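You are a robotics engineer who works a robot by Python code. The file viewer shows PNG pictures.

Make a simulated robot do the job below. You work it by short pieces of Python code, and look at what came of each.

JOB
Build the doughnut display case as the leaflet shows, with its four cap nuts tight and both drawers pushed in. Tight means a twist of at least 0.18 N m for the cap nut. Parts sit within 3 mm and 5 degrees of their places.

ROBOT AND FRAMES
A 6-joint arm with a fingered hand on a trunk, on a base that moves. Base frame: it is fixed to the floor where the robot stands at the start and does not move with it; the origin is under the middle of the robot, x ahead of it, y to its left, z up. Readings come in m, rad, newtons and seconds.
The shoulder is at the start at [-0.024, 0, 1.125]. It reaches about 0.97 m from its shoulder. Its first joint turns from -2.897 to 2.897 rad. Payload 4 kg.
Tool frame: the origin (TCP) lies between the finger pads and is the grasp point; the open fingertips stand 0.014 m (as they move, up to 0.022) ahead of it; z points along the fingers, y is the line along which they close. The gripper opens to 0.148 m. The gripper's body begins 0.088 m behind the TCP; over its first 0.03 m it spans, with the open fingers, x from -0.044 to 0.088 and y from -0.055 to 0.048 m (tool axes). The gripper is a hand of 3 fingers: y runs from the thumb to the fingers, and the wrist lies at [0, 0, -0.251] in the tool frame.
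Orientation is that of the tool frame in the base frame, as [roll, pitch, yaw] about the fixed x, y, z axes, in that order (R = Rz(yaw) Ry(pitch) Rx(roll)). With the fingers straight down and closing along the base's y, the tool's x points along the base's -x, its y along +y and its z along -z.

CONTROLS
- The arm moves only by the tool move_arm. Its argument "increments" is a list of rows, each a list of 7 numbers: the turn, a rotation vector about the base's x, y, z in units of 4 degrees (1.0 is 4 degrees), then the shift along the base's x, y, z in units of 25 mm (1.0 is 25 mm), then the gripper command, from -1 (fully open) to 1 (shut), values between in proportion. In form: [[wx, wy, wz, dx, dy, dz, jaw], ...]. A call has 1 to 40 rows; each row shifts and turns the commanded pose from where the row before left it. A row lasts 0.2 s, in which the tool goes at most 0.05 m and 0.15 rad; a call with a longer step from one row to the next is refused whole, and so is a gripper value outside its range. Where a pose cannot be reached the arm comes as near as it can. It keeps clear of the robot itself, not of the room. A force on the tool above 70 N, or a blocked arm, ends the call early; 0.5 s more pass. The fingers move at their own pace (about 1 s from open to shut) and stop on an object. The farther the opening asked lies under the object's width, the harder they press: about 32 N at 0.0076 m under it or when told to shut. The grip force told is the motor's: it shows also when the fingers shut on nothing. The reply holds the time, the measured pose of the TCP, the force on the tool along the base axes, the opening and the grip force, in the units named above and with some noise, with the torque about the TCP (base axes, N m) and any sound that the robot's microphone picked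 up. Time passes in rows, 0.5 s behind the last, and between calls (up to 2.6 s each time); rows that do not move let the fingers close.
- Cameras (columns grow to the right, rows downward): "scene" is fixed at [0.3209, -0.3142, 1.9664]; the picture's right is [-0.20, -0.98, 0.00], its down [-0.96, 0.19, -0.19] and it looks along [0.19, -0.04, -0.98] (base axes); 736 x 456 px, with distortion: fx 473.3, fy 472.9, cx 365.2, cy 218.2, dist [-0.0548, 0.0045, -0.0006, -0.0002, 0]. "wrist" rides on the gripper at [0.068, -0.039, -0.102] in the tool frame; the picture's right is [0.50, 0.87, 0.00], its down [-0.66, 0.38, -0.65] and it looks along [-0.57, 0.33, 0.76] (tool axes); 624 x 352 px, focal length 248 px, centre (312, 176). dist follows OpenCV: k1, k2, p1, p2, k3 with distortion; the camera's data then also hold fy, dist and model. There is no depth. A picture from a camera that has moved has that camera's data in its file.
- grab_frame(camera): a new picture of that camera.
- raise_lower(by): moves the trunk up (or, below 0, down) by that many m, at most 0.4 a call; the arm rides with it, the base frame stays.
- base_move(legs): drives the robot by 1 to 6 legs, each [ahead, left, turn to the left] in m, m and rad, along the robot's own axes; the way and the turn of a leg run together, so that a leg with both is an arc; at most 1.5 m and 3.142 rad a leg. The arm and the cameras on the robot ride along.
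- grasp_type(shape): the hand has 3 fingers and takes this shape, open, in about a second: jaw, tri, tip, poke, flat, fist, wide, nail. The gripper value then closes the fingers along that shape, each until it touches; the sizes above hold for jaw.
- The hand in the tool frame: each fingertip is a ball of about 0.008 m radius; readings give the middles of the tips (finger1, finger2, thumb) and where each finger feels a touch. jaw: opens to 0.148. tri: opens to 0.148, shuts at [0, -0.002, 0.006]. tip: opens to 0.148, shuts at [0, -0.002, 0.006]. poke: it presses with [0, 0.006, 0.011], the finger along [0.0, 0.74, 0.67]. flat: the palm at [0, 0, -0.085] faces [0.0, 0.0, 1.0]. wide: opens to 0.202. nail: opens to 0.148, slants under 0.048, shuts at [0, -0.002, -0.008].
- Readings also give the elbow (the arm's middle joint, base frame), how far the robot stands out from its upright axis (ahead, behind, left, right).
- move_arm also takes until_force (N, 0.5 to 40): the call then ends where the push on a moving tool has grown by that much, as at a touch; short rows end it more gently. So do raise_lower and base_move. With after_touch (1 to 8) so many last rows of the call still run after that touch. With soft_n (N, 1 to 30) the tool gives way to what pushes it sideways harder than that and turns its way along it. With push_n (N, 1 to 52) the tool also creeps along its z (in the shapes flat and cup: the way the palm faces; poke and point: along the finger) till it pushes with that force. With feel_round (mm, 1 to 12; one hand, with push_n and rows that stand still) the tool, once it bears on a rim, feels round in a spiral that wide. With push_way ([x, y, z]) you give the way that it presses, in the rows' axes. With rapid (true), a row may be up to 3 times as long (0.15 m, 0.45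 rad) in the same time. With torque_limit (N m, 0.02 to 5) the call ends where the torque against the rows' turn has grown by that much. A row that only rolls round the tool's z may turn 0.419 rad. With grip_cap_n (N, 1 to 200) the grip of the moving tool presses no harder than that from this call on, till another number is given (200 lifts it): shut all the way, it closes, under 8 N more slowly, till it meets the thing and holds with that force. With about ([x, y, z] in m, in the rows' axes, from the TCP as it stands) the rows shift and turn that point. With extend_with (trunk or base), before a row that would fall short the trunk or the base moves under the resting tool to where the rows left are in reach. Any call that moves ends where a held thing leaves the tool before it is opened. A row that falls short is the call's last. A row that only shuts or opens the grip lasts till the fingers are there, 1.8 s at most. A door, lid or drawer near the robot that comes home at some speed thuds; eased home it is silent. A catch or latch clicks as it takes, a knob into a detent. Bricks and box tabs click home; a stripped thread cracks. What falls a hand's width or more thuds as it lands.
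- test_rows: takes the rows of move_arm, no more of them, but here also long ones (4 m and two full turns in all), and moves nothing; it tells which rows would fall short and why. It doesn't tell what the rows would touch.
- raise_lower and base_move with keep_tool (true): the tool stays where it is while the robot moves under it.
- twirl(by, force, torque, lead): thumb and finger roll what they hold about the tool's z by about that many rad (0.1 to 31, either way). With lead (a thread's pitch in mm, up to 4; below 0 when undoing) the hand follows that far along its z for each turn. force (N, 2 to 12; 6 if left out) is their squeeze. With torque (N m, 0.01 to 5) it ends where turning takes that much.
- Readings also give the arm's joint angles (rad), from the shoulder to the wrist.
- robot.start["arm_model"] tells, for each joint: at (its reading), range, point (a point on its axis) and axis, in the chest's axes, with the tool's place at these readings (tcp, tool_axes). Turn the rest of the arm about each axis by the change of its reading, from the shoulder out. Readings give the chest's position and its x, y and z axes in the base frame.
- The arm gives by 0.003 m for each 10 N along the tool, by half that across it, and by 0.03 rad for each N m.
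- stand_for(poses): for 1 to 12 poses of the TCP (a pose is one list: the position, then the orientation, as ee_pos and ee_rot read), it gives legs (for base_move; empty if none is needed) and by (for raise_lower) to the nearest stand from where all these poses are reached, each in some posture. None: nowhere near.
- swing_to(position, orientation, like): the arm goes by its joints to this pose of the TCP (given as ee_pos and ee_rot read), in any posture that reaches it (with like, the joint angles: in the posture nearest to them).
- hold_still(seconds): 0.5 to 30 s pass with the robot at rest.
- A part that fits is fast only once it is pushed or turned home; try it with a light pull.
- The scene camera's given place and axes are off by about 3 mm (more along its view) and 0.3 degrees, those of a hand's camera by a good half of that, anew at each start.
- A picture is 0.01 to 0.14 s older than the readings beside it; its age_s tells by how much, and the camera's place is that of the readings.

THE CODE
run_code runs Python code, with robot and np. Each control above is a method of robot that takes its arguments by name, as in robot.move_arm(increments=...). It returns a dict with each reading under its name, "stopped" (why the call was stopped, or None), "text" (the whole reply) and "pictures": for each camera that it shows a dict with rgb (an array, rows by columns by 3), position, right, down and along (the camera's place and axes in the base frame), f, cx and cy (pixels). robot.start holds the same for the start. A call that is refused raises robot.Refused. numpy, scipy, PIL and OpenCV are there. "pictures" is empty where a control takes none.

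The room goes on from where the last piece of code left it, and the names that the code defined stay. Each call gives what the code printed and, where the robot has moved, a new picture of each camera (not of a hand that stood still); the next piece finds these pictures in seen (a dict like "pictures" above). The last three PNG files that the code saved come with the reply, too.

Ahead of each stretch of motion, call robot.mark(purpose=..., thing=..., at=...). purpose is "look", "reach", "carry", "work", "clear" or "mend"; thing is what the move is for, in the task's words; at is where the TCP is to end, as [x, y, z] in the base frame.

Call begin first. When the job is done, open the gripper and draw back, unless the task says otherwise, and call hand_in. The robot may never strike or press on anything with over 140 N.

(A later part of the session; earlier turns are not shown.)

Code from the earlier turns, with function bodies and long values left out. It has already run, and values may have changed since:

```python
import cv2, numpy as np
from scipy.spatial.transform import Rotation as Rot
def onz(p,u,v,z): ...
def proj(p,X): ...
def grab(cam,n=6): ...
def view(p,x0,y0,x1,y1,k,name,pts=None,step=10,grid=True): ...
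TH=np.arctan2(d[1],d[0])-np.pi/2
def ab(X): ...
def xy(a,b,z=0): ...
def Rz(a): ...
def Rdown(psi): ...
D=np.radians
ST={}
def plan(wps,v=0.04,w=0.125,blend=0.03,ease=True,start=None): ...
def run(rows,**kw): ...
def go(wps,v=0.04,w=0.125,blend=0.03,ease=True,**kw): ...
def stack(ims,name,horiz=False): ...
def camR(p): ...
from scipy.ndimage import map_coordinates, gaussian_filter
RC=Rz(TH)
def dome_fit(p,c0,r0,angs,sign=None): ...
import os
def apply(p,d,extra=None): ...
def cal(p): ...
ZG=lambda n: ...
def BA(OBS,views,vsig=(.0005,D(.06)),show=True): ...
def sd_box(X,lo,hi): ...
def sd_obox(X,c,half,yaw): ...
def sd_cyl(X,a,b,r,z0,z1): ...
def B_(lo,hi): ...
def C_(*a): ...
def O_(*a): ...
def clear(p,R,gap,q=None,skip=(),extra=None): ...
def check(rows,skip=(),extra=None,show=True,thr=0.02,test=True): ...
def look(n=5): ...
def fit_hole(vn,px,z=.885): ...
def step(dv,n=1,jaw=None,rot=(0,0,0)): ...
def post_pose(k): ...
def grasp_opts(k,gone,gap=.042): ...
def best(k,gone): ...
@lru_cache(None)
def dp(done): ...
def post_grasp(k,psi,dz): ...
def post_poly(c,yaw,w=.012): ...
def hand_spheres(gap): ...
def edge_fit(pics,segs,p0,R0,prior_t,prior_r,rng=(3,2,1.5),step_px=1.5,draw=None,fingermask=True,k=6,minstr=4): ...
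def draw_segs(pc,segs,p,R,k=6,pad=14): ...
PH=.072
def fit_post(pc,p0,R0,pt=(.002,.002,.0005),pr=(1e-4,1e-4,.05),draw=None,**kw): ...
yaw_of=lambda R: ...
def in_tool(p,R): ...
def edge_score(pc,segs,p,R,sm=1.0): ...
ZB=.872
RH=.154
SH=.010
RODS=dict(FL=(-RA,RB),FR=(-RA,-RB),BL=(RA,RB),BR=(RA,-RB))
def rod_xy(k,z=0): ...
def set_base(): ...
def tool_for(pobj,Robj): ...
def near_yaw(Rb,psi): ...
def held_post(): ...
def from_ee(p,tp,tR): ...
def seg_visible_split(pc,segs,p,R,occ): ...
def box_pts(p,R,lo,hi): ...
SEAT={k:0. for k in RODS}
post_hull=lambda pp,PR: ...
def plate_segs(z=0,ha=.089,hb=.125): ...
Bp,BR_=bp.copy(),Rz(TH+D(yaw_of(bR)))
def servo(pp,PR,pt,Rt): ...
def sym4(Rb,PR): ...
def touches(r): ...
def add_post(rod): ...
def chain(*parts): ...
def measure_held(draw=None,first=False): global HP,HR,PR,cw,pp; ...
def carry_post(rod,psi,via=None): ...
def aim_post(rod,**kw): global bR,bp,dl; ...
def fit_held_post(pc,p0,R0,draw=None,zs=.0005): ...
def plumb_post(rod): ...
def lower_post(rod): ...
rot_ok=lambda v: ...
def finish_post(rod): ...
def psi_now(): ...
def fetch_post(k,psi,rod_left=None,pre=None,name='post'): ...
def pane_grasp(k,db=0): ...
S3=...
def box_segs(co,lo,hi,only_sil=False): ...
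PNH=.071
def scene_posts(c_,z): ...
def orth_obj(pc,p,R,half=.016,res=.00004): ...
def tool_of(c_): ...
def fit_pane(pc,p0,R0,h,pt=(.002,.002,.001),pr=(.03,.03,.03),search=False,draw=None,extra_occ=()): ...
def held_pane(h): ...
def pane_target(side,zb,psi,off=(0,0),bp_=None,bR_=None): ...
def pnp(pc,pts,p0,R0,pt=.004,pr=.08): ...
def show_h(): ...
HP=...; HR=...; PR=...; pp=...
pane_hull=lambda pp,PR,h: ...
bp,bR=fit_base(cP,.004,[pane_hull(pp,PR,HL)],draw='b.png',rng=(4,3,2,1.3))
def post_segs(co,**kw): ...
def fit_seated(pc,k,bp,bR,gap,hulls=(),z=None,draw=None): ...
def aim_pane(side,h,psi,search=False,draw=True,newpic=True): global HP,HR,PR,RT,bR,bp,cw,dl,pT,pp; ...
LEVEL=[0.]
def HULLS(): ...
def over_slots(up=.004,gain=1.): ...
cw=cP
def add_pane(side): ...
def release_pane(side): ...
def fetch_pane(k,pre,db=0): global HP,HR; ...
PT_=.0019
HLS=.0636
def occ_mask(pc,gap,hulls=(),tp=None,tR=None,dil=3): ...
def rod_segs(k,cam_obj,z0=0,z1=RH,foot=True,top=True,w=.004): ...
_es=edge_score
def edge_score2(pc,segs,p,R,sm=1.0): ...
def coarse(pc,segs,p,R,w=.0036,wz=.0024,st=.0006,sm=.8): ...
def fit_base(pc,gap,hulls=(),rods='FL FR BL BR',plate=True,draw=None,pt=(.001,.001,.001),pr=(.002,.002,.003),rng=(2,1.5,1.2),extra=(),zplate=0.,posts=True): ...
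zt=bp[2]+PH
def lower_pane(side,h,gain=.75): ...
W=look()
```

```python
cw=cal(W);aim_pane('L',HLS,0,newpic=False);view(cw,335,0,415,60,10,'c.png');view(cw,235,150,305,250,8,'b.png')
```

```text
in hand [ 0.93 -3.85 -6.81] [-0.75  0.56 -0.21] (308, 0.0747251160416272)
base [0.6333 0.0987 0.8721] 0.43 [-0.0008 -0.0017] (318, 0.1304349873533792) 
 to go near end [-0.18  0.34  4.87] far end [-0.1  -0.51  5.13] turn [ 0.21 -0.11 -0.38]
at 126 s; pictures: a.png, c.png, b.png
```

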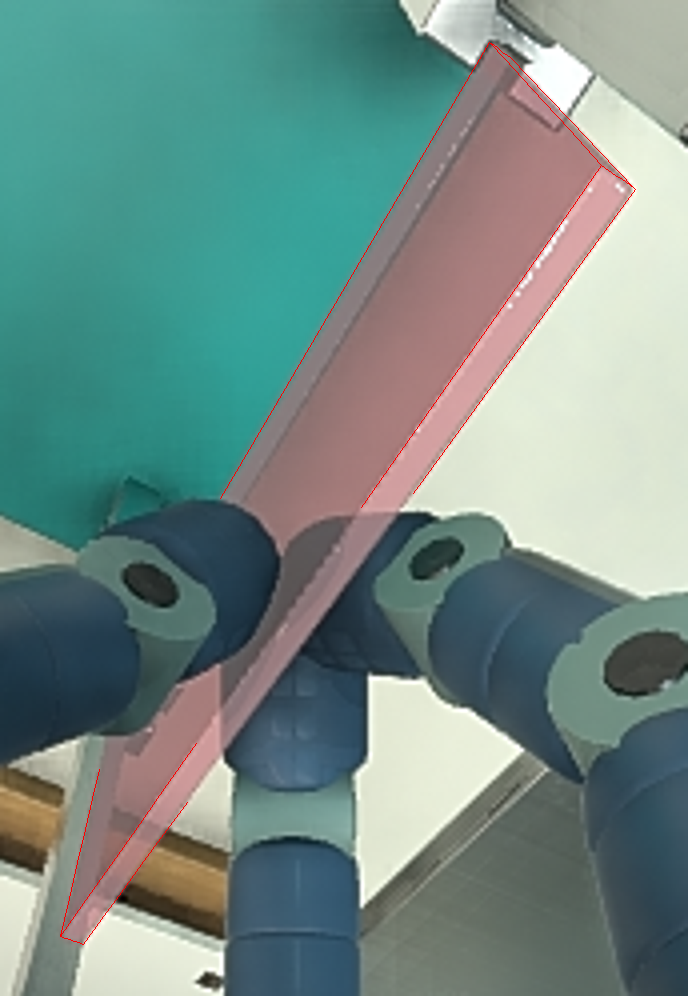

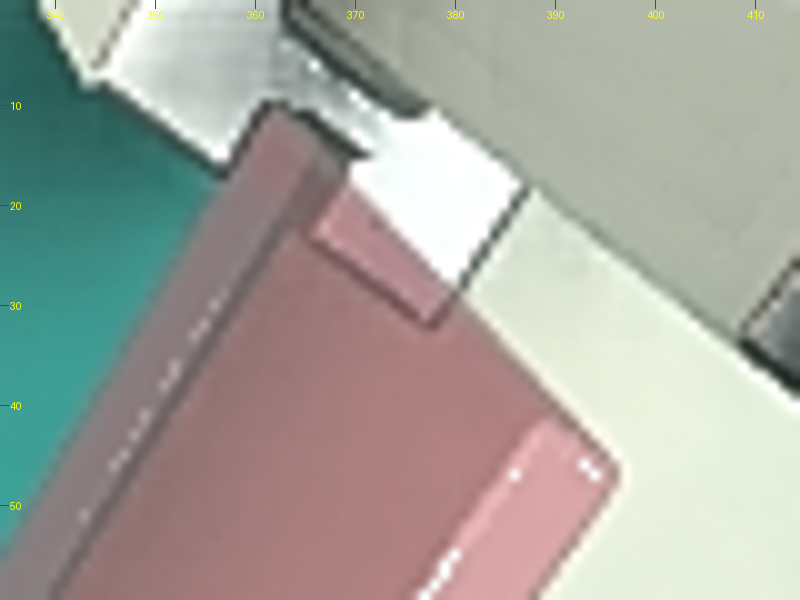

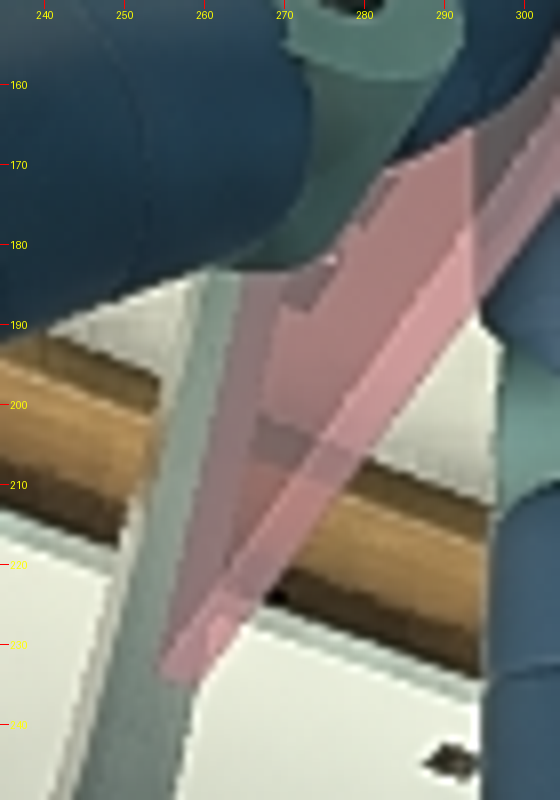

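```python
r=run(step([0,0,-.010],3),until_force=5)
if not r['stopped']:
    r=go([(ST['p']+[0,0,-.050],None)],v=.014)
    r=run(step([0,0,-.012],5),until_force=4)
W=look();view(W,220,0,560,330,3,'a.png',step=20)
```

```text
t 126.6 stop None | ab [0.6338 0.209  0.9943] F [0.3, -0.4, -0.2] T [0.0, 0.0, 0.02] gap 0.0037 grip 24.6
t 128.0 stop None | ab [0.6336 0.2099 0.9434] F [-1.0, -0.1, 0.3] T [0.01, 0.0, -0.01] gap 0.0037 grip 25.1
t 129.5 stop stopped in row 5: the force on the tool changed by as much as was asked; the commanded pose now lies on the row's line, as far along as the tool got | ab [0.6335 0.2096 0.9358] F [0.4, -0.5, 0.1] T [0.01, 0.0, -0.02] gap 0.0037 grip 24.6
cam in tool [ 0.0678 -0.039  -0.1027] [-0.2   0.04 -0.  ]
at 129 s; pictures: scene, wrist, a.png
```

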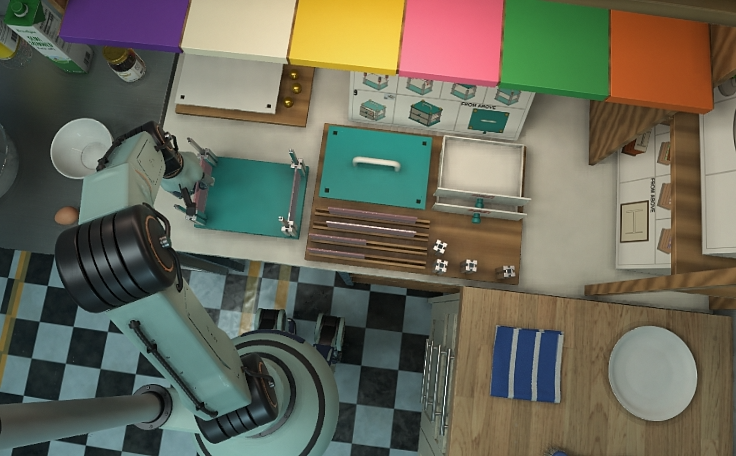

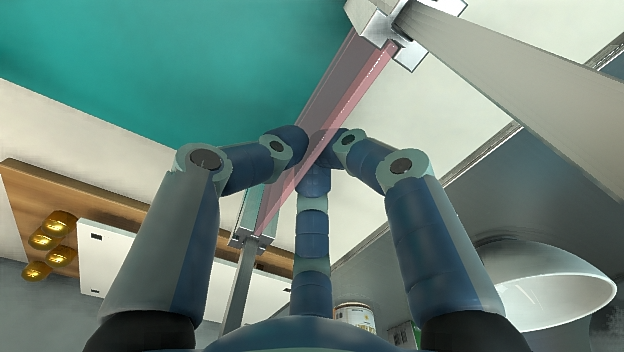

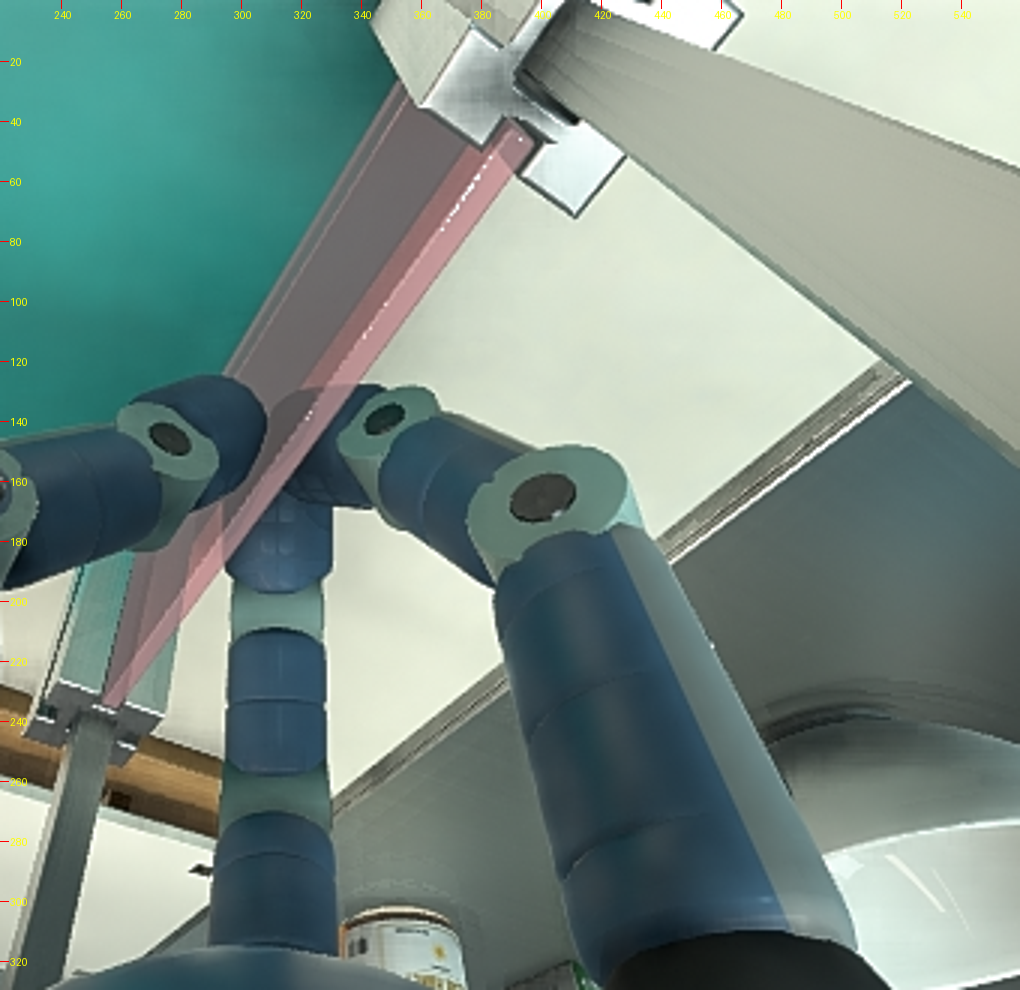

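```python
HLL=HLS+.036
release_pane('L');p0=ST['p']
r=fetch_pane('L1',[(p0+[0,0,.09],None),(xy(.625,.13,1.07),Rdown(D(-15))),(xy(.61,-.04,1.07),Rdown(D(-60)))],db=-.014)
if r and r['finger_gap']>.002:
    HP=np.array([.0145,-.0035,-(.9406-ST['p'][2])]);HR=np.diag([1.,-1,-1]);print(HP)
    ph,Rh=tool_for(*pane_target('B',PH+.012,-90,(-.022,0)));p0=ST['p']
    rows=plan([(p0+[0,0,.10],None),(xy(.60,-.17,1.128),None),(xy(.655,.082,1.128),Rh),(ph+[0,0,.04]+xy(-.008,0),Rh),(ph,Rh)],v=.035,blend=.035)
    if check(rows,extra=held_pane(HLL)):
        robot.mark(purpose='carry',thing='long pane',at=list(tool_for(*pane_target('B',0,-90))[0]));r=run(rows);print(touches(r));cw=cal(look());SP=grab('scene',10);view(SP,190,110,320,240,7,'c.png')
```

```text
t 130.7 stop None | ab [0.6336 0.2098 0.9356] F [0.5, 0.0, -0.8] T [0.0, 0.02, -0.03] gap 0.0247 grip 0.2
rows 21 ik 0.0 q [ 0.56  0.31  0.    2.13  0.13  0.59 -0.64] step 0.1 | every row is in reach | near: {'rodFL': (15, 'cam', 0), 'rodBL': (15, 'body', 0), 'paneL2': (3, 'f1', 20), 'paneL1': (3, 'f1', 19), 'panes3': (11, 'th', 20), 'setL0': (3, 'f1', 0)}
t 136.7 stop None | ab [ 0.585  -0.2059  0.9354] F [0.0, -0.6, 0.1] T [-0.03, -0.02, 0.03] gap 0.0039 grip 25.3
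['fingertips: [[0.0044, 0.0043, 0.0051], [-0.0054, 0.0044, 0.0048], [-0.0004, -0.01, 0.0049]]', 'touch: [-, -, [0.0004, -0.0047, 0.0049]]']
[ 0.0145 -0.0035 -0.0052]
rows 18 ik 0.0 q [-0.17  0.24  0.    1.88 -0.03  0.89  0.2 ] step 0.1 | every row is in reach | near: {'counter': (18, 'held', 0), 'rodBL': (16, 'held', 17), 'rodBR': (16, 'held', 17), 'paneL2': (12, 'f1', 0), 'panes3': (18, 'th', 0), 'setBR': (15, 'held', 17), 'setBL': (15, 'held', 17), 'setR0': (16, 'held', 17), 'setL0': (16, 'held', 17)}
t 140.7 stop None | ab [0.686  0.0842 1.0203] F [0.2, -0.5, -1.1] T [-0.01, -0.01, -0.04] gap 0.0039 grip 24.4
['fingertips: [[0.0041, 0.0043, 0.0046], [-0.0054, 0.0044, 0.0048], [-0.0004, -0.01, 0.0049]]', 'touch: [-, -, [-0.0001, -0.0043, 0.0038]]']
cam in tool [ 0.0667 -0.0407 -0.1014] [-0.28 -0.05  0.11]
at 141 s; pictures: scene, wrist, c.png
```

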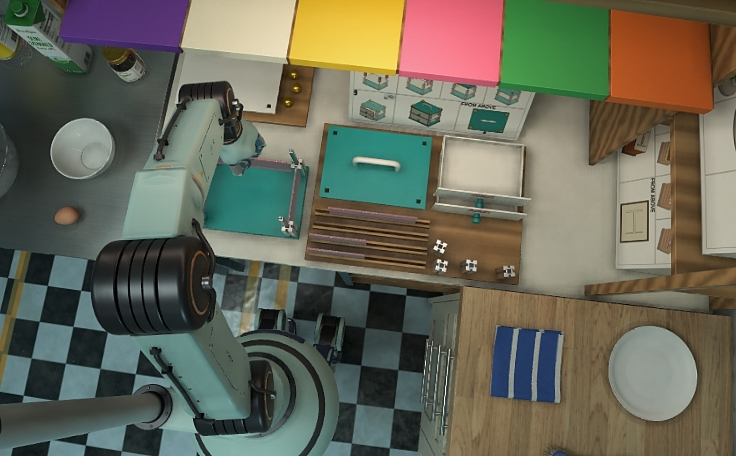

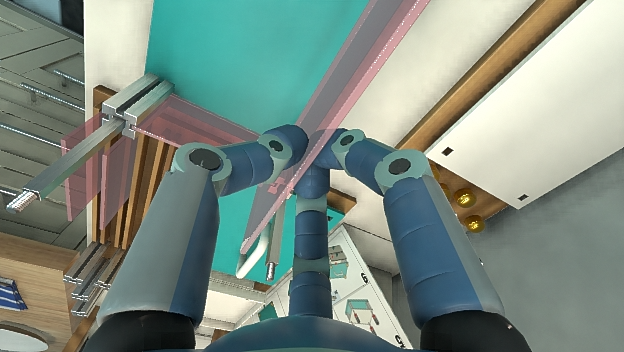

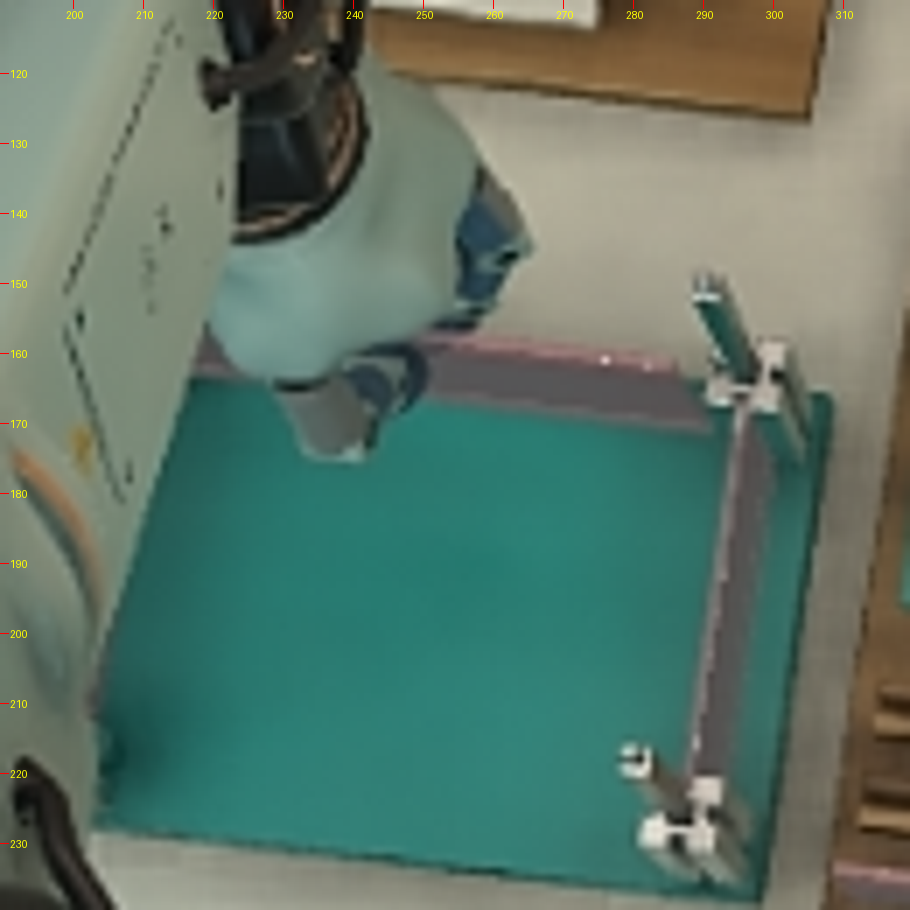

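```python
def register(pc,bp,bR):
    q={k:v for k,v in pc.items()};T=BR_@bR.T;q['position']=Bp+T@(pc['position']-bp);q['right'],q['down'],q['along']=(T@camR(pc)).T;return q
Bp=xy(.6333,.0987,ZB);BR_=Rz(TH+D(.38));set_base()
cS3=cal(S3)
bs,bRs=fit_base(cS3,None,draw='c.png',pr=(.002,.002,.003));print('scene',ab(bs),yaw_of(bRs),bRs[:,2]@RC,edge_fit.info)
def scn(p): return register(cal(p),bs,bRs)
def aim_long(psi=-90,search=False,newpic=True,xmax=-.04):
    global HP,HR,pp,PR,cw,bp,bR,dl,pT,RT,SP,cr
    h=HLL
    if newpic: cw=cal(look());SP=grab('scene',10)
    tp,tR=tool_of(cw)
    p1,R1=fit_pane(cw,tp+tR@HP,tR@HR,h,search=search,pt=(.002,.002,.0007),pr=(.02,.02,.02))
    b1,B1=fit_base(cw,.004,[pane_hull(p1,R1,h)]+HULLS(),draw='b.png',zplate=LEVEL[0]);print('base',ab(b1),round(yaw_of(B1),2),(B1[:,2]@RC)[:2],edge_fit.info)
    cr=register(cw,b1,B1);cs=scn(SP);T=BR_@B1.T;p1=Bp+T@(p1-b1);R1=T@R1;tp,tR=tool_of(cr);print('wrist only',ab(p1),tR.T@(p1-tp)*1e3)
    sw=seg_visible_split(cr,box_segs(R1.T@(cr['position']-p1),(-h,-PT_,-PNH),(h,PT_,0)),p1,R1,occ_mask(cr,.004,dil=1))
    ss=[s_ for s_ in box_segs(R1.T@(cs['position']-p1),(-h,-PT_,-PNH),(xmax,PT_,0),only_sil=True) if not(s_[0][0]==xmax and s_[1][0]==xmax)]
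    pp,PR=edge_fit([cr,cs],{0:sw,1:ss+[s_ for s_ in ss if s_[0][0]==s_[1][0]]*2},p1,R1,(.002,.002,.0007),(.02,.02,.02),rng=(1.5,1.2),fingermask=False)
    stack([draw_segs(cr,sw,pp,PR,4),draw_segs(cs,ss,pp,PR,12,pad=10)],'a.png',True)
    HP,HR=tR.T@(pp-tp),tR.T@PR;show_h();bp,bR=Bp,BR_
    pT,RT=pane_target('B',LEVEL[0]+PH,psi,(0,0),bp,bR)
    e=[((pT+RT@[sx*h,0,-PNH])-(pp+PR@[sx*h,0,-PNH]))@RC*1e3 for sx in(1,-1)];dl=(pT-RT[:,2]*PNH)-(pp-PR[:,2]*PNH)
    print(' to go near end',e[0].round(2),'far end',e[1].round(2),'turn',np.degrees(Rot.from_matrix(RT@PR.T).as_rotvec()@RC).round(2))
aim_long(search=True,newpic=False)
```

```text
scene [0.6334 0.0995 0.8732] 0.2337140110944734 [-0.0014 -0.0018  1.    ] (169, 0.1687639571071313)
base [0.6326 0.0975 0.8724] 0.39 [-0.0015  0.0013] (361, 0.23756193886996824)
wrist only [0.6819 0.0959 1.0252] [13.1315 -3.95   -5.4278]
in hand [11.3  -3.86 -5.15] [-1.37 -0.69  0.43] (343, 0.12288126934368052)
 to go near end [21.11  6.1  -8.51] far end [ 22.86   6.09 -11.39] turn [0.83 1.03 0.5 ]
at 141 s; pictures: c.png, b.png, a.png
```

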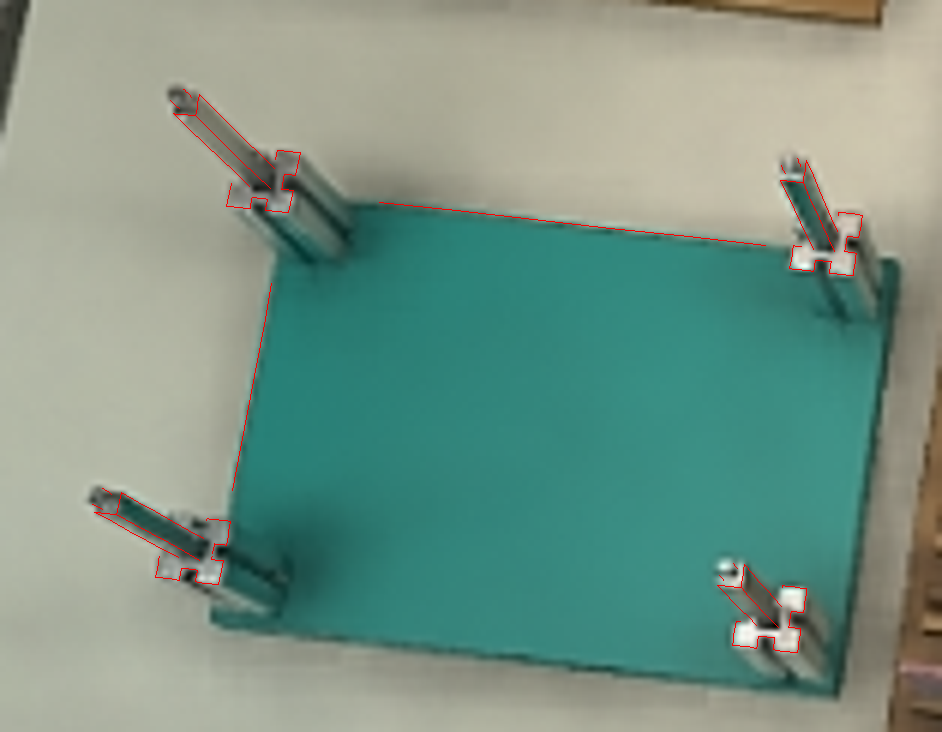

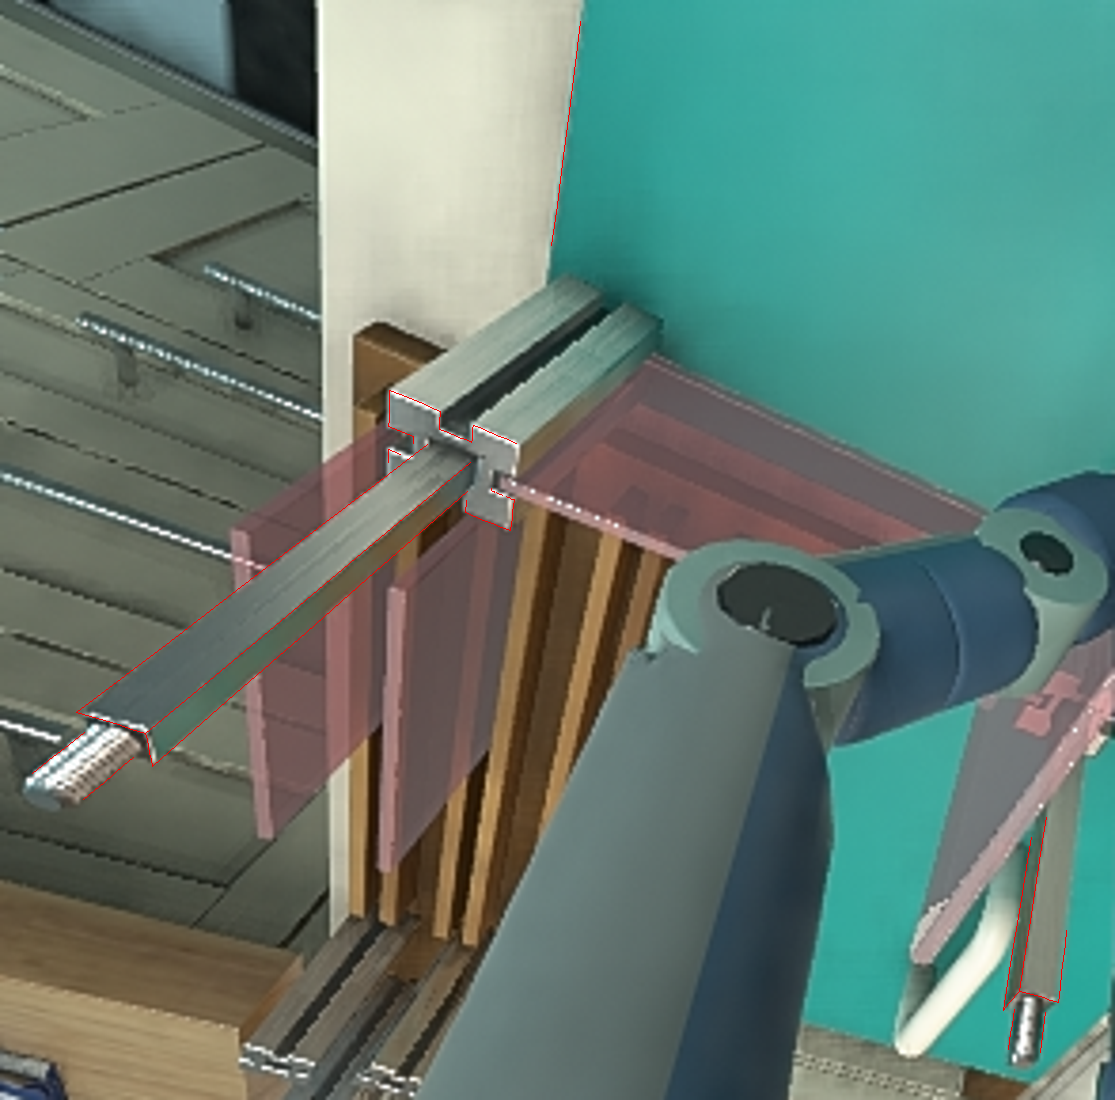

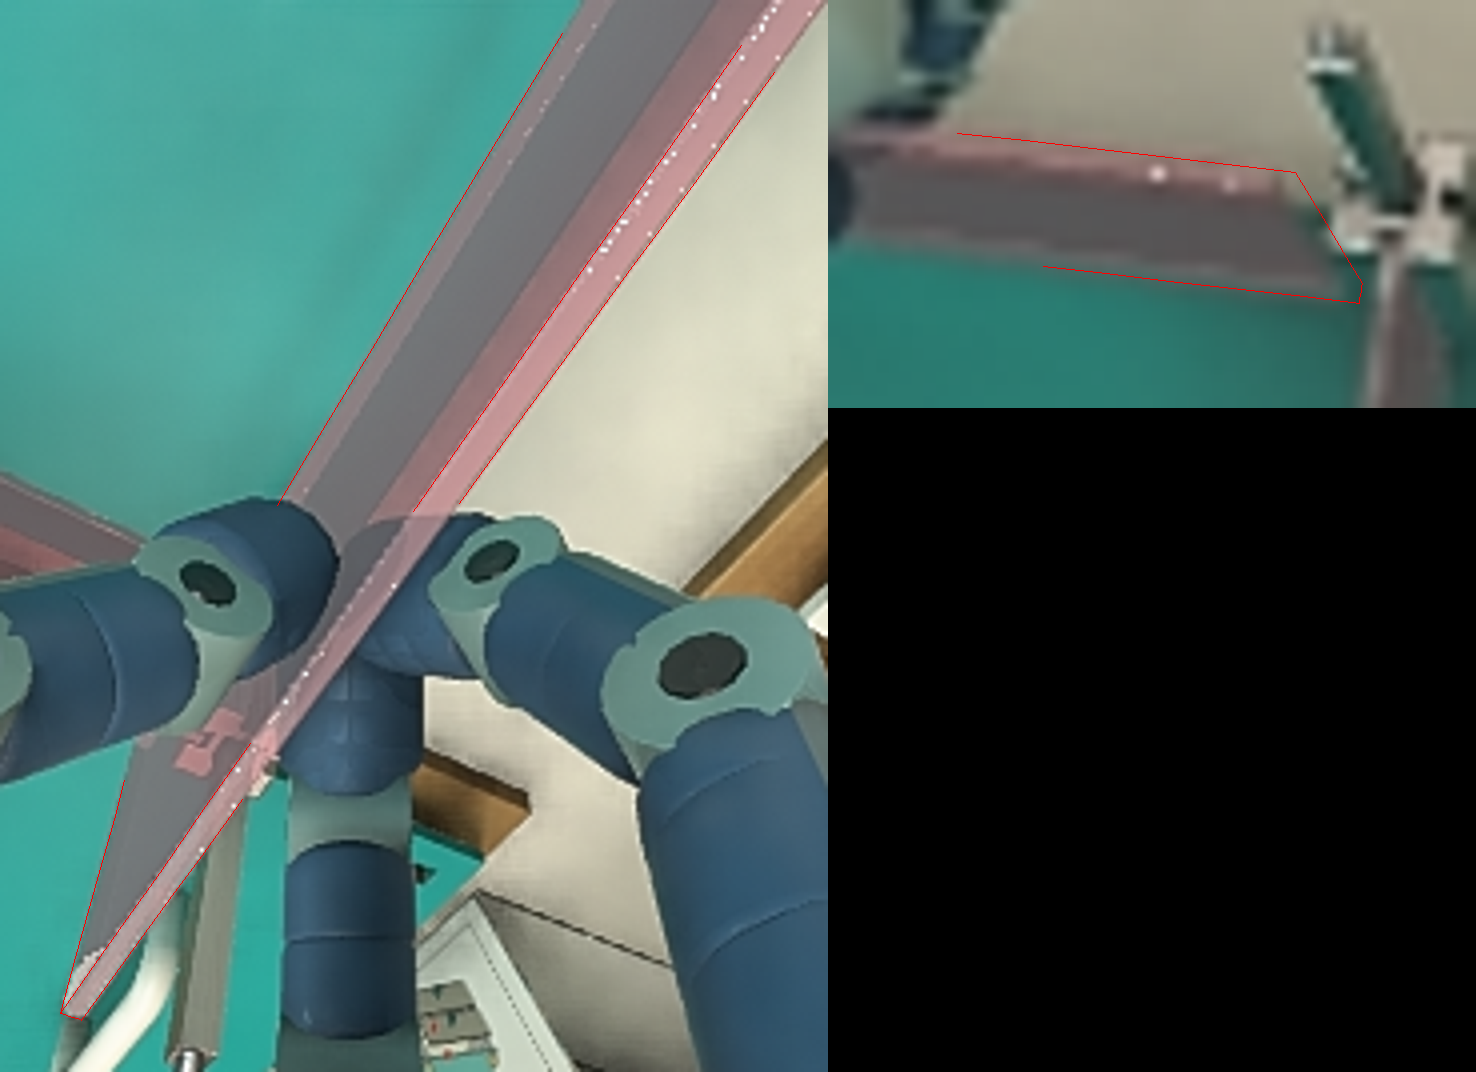

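```python
def aim_long(psi=-90,newpic=True,xmax=-.04,x0=None):
    global HP,HR,pp,PR,cw,bp,bR,dl,pT,RT,SP,cr
    h=HLL
    if newpic: cw=cal(look());SP=grab('scene',10)
    tp,tR=tool_of(cw);p1,R1=tp+tR@HP,tR@HR
    b1,B1=fit_base(cw,.004,[pane_hull(p1,R1,h)]+HULLS(),draw='b.png',zplate=LEVEL[0]);print('base',ab(b1),round(yaw_of(B1),2),(B1[:,2]@RC)[:2],edge_fit.info)
    cr=register(cw,b1,B1);cs=scn(SP);tp,tR=tool_of(cr);p1,R1=tp+tR@HP,tR@HR
    sw=seg_visible_split(cr,box_segs(R1.T@(cr['position']-p1),(-h,-PT_,-PNH),(h,PT_,0)),p1,R1,occ_mask(cr,.004,dil=1))
    ss=[s_ for s_ in box_segs(R1.T@(cs['position']-p1),(-h,-PT_,-PNH),(xmax,PT_,0),only_sil=True) if not(s_[0][0]==xmax and s_[1][0]==xmax)]
    for x in ([0] if x0 is None else x0):
        p2=p1+R1[:,0]*x
        p2,R2=edge_fit([cr],sw,p2,R1,np.abs(R1@[.0002,.002,.002]),(.02,.02,.02),rng=(3,2,1.2),fingermask=False)
        if x0 is not None: print(x,(tR.T@(p2-tp)*1e3).round(1),np.degrees(Rot.from_matrix(tR.T@R2@np.diag([1.,-1,-1])).as_rotvec()).round(2),edge_fit.info,'scene end px',proj(cs,[p2+R2@[-h,0,0],p2+R2@[-h,PT_,-PNH]]).ravel().round(2))
    pp,PR=p2,R2
    stack([draw_segs(cr,sw,pp,PR,4),draw_segs(cs,ss,pp,PR,16,pad=10)],'a.png',True)
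    HP,HR=tR.T@(pp-tp),tR.T@PR;show_h();bp,bR=Bp,BR_
    pT,RT=pane_target('B',LEVEL[0]+PH,psi,(0,0),bp,bR)
    e=[((pT+RT@[sx*h,0,-PNH])-(pp+PR@[sx*h,0,-PNH]))@RC*1e3 for sx in(1,-1)];dl=(pT-RT[:,2]*PNH)-(pp-PR[:,2]*PNH)
    print(' to go near end',e[0].round(2),'far end',e[1].round(2),'turn',np.degrees(Rot.from_matrix(RT@PR.T).as_rotvec()@RC).round(2))
HP=np.array([.0145,-.004,-.006]);HR=Rot.from_rotvec(D([-1.3,0,.4])).as_matrix()@np.diag([1.,-1,-1])
aim_long(newpic=False,x0=[-.002,-.001,.001,0]);view(SP,270,150,305,180,24,'c.png',step=2);os.remove('b.png')
```

```text
base [0.6326 0.0975 0.8724] 0.39 [-0.0015  0.0013] (361, 0.23756193886996824)
-0.002 [13.1 -4.  -5.5] [-1.4  -1.04  0.56] (310, 0.10516798029587258) scene end px [286.36 161.64 292.06 171.72]
-0.001 [13.9 -4.1 -5.8] [-1.43 -1.16  0.61] (312, 0.1014333089190309) scene end px [285.92 161.61 291.72 171.68]
0.001 [15.6 -4.2 -6.2] [-1.48 -1.47  0.71] (315, 0.09756397638908117) scene end px [285.03 161.53 291.07 171.62]
0 [14.7 -4.1 -6. ] [-1.45 -1.32  0.66] (311, 0.0944891348323074) scene end px [285.49 161.57 291.42 171.65]
in hand [14.72 -4.14 -5.96] [-1.45 -1.32  0.66] (311, 0.0944891348323074)
 to go near end [20.91  3.49 -8.25] far end [ 23.46   3.43 -13.3 ] turn [1.45 1.12 0.72]
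at 141 s; pictures: a.png, c.png
```

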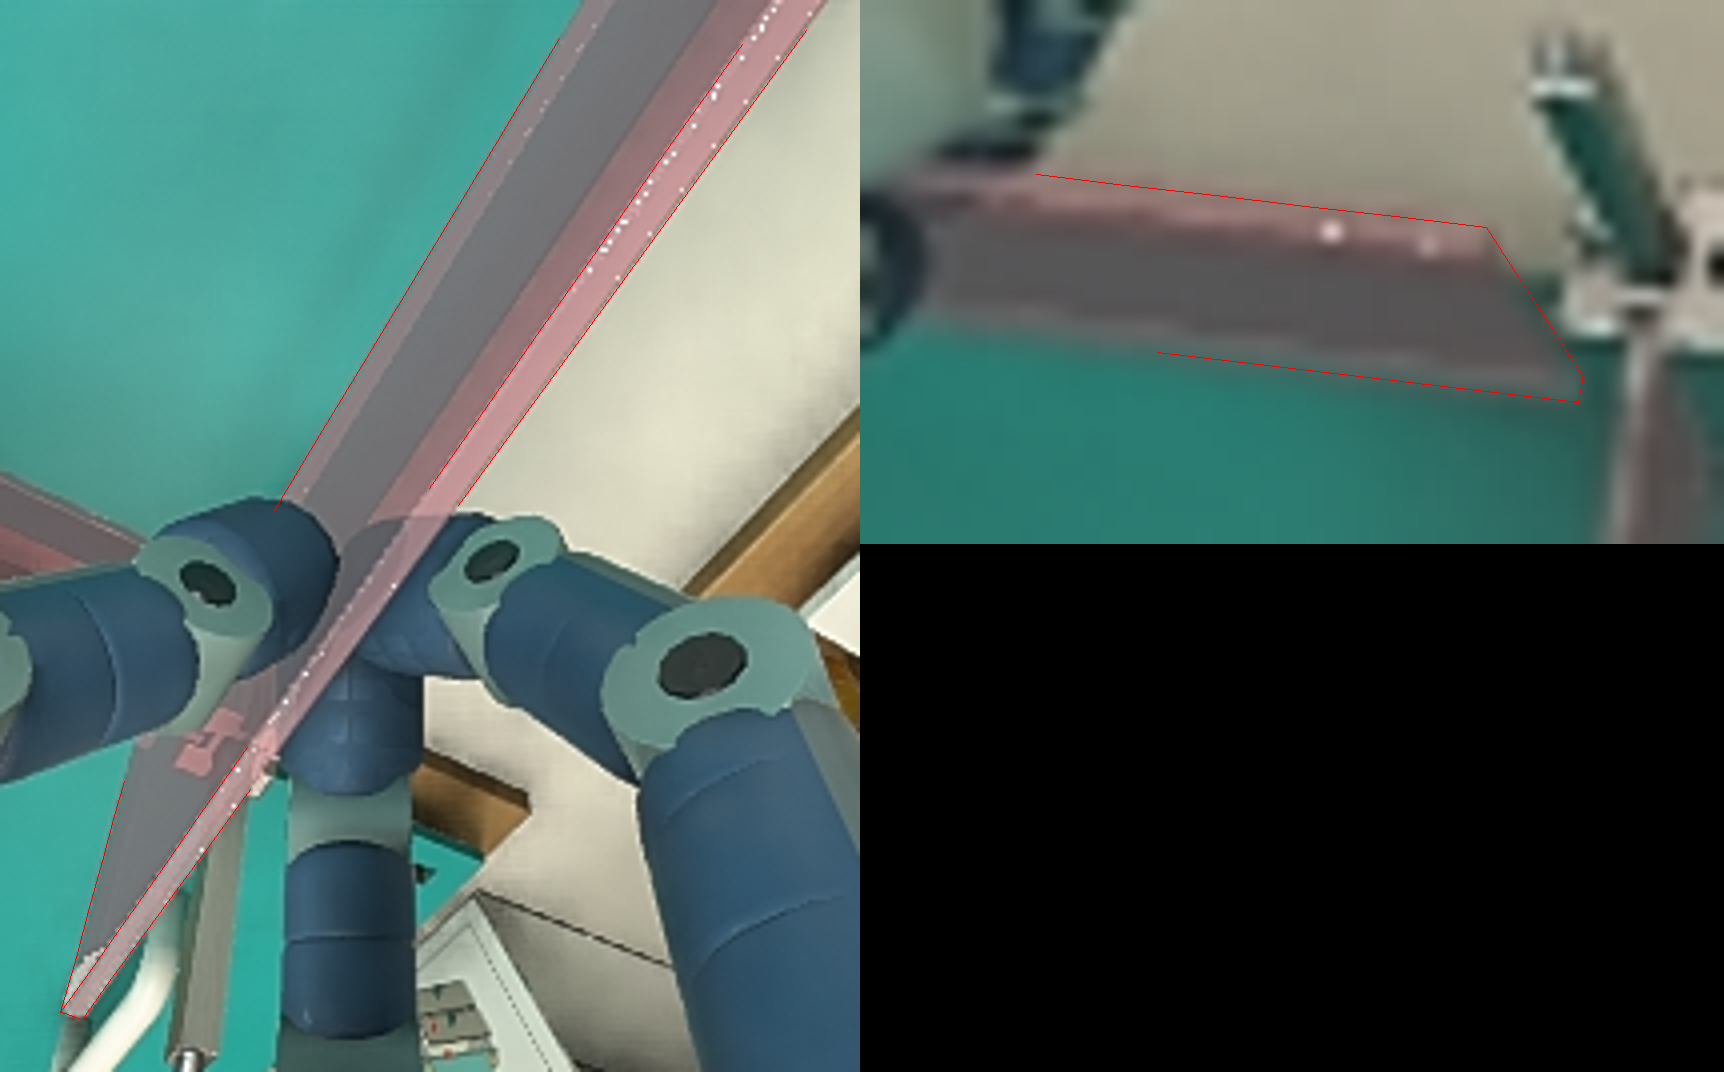

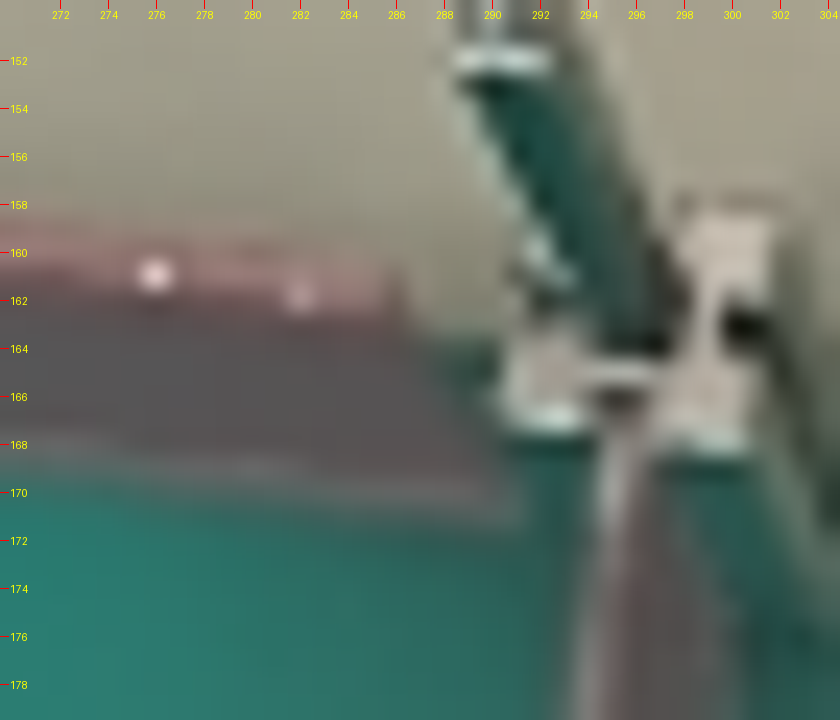

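```python
over_slots(up=.005);aim_long(x0=[-.001,.001,0]);view(SP,270,140,305,175,20,'c.png',step=2)
```

```text
t 141.8 stop None | ab [0.71   0.0848 1.0151] F [-0.4, -0.1, -0.3] T [0.0, 0.02, 0.04] gap 0.0039 grip 24.7
cam in tool [ 0.0686 -0.0391 -0.1019] [-0.14  0.06 -0.1 ]
base [0.6345 0.0985 0.8737] 0.4 [-0.0017  0.0006] (346, 0.21382952016154913)
-0.001 [13.8 -4.  -5.8] [-1.41 -1.61  0.68] (314, 0.11136172389843085) scene end px [287.61 151.43 292.54 162.41]
0.001 [15.5 -4.2 -6.3] [-1.47 -1.89  0.78] (313, 0.09698004344853944) scene end px [286.71 151.35 291.86 162.33]
0 [14.7 -4.1 -5.9] [-1.43 -1.78  0.75] (312, 0.11559827625968111) scene end px [287.13 151.39 292.18 162.38]
in hand [14.69 -4.08 -5.94] [-1.43 -1.78  0.75] (312, 0.11559827625968111)
 to go near end [-0.87  0.28 -4.21] far end [-0.26  0.28 -5.33] turn [0.32 0.27 0.18]
at 142 s; pictures: scene, wrist, b.png, a.png, c.png
```

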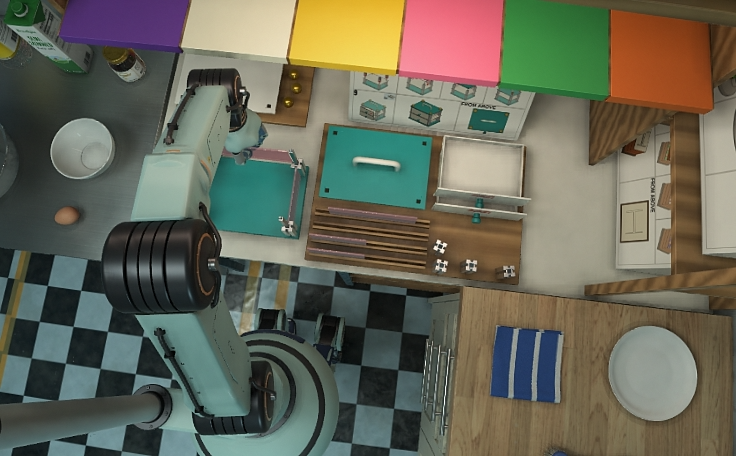

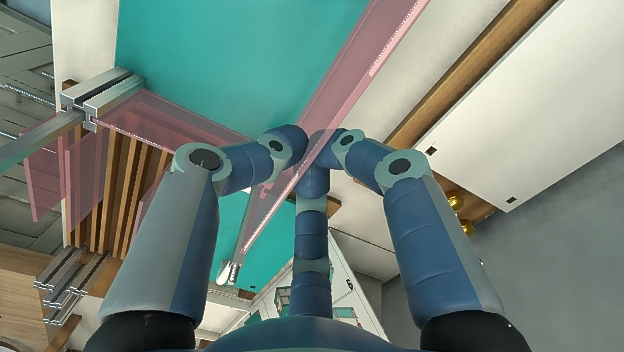

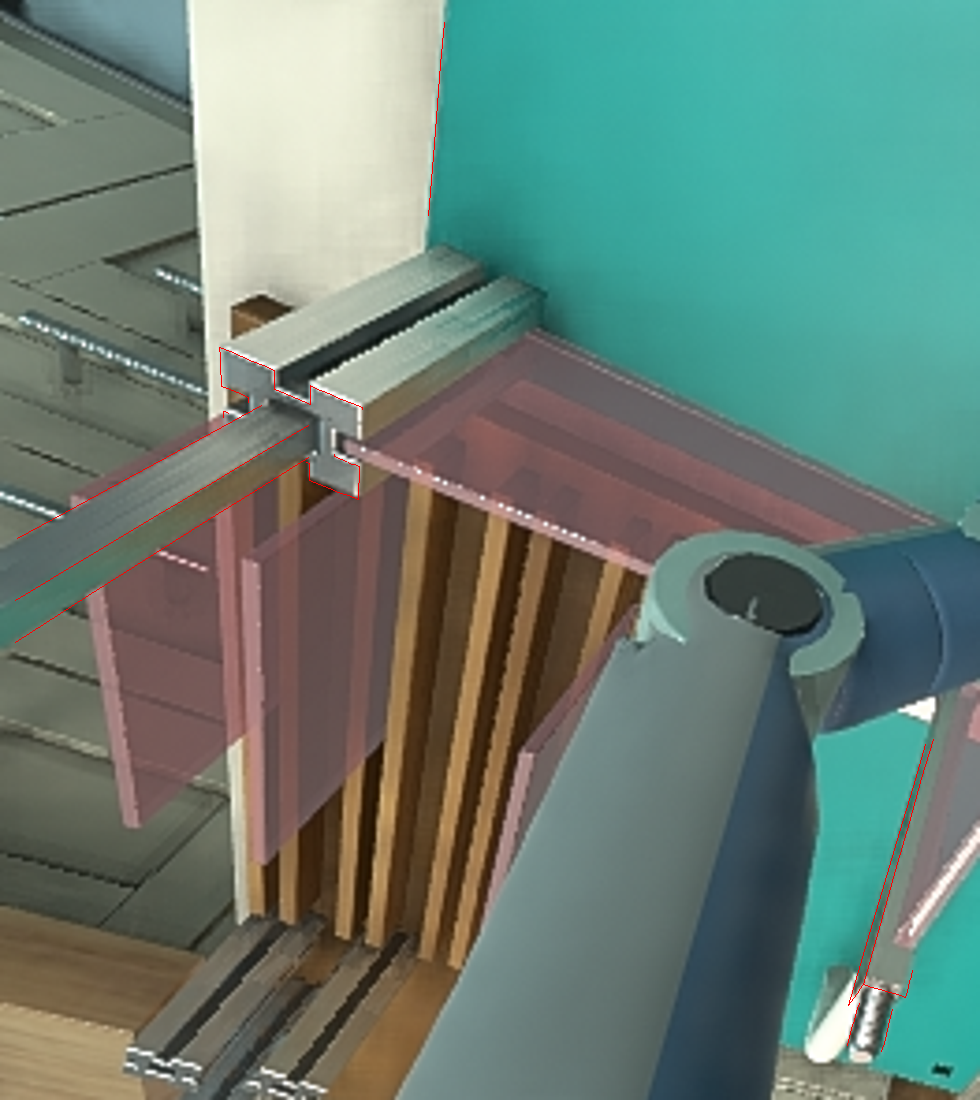

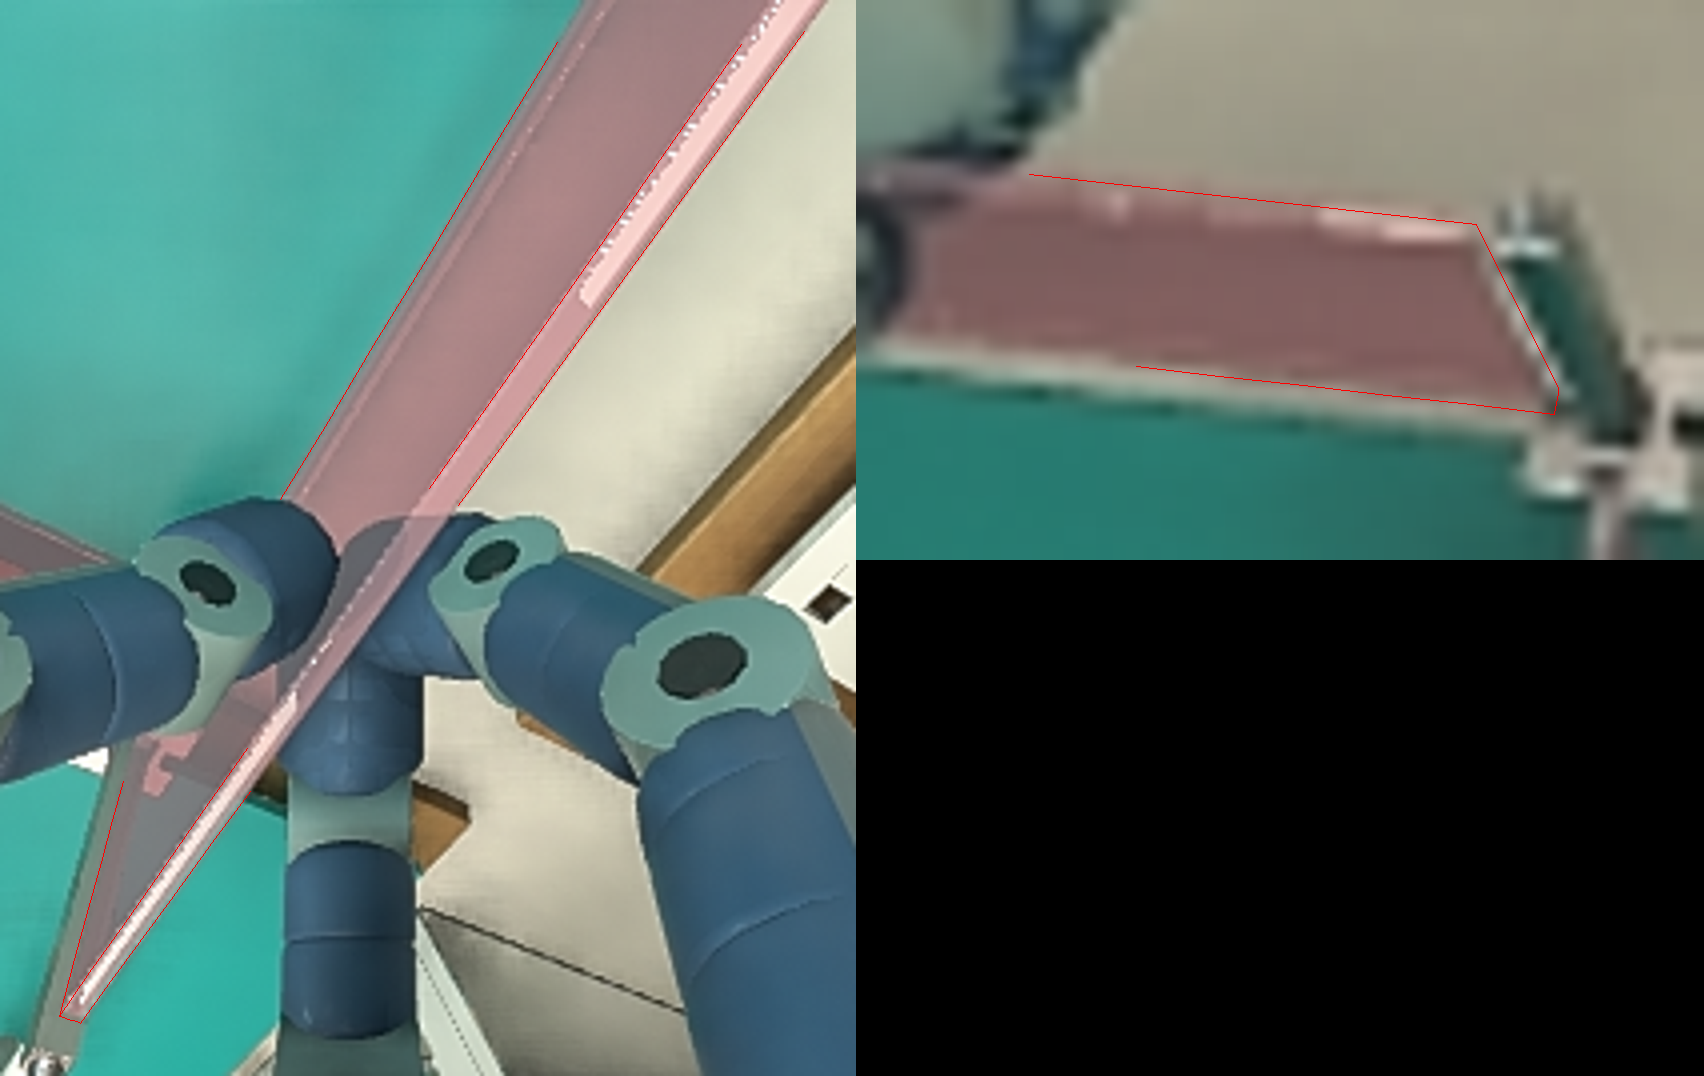

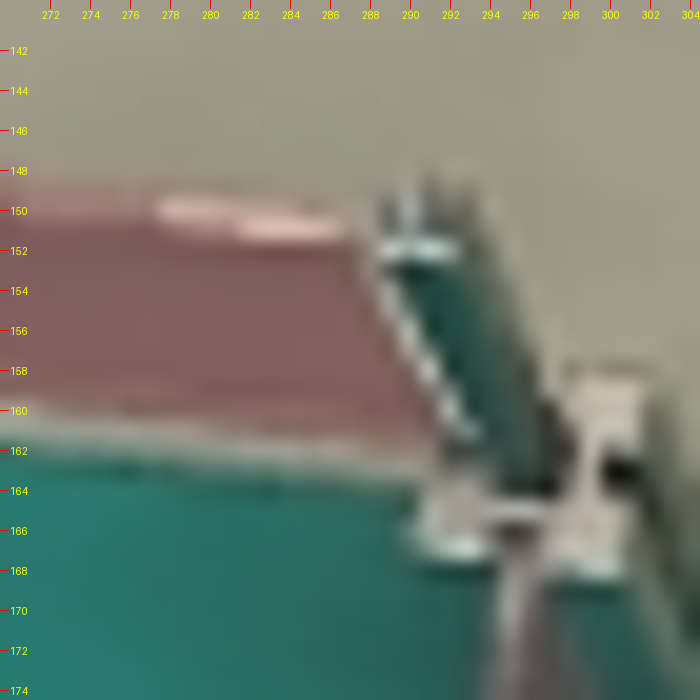

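```python
r=run(step(xy(-.0007,0,0),rot=xy(D(.3),0,D(.1)))+step([0,0,-.017],6),until_force=4);print(touches(r));aim_long()
```

```text
t 143.8 stop stopped in row 7: the force on the tool changed by as much as was asked; the commanded pose now lies on the row's line, as far along as the tool got | ab [0.7095 0.086  1.0011] F [0.0, -2.8, 0.9] T [-0.01, -0.01, 0.03] gap 0.0039 grip 24.7
['fingertips: [[0.0041, 0.0043, 0.0046], [-0.0054, 0.0044, 0.0048], [-0.0004, -0.01, 0.0049]]', 'touch: [-, -, [0.0009, -0.0047, 0.0054]]']
cam in tool [ 0.0665 -0.0402 -0.1022] [-0.14 -0.08  0.03]
base [0.6331 0.0988 0.8729] 0.46 [-0.0016 -0.0008] (345, 0.22496377323512454)
in hand [15.23 -4.3  -7.17] [-1.6   0.74  0.92] (312, 0.08855731571173481)
 to go near end [ 0.04 -2.34  2.05] far end [ 0.03 -2.56 11.14] turn [-2.62  0.37  0.01]
at 144 s; pictures: scene, wrist, b.png, a.png
```

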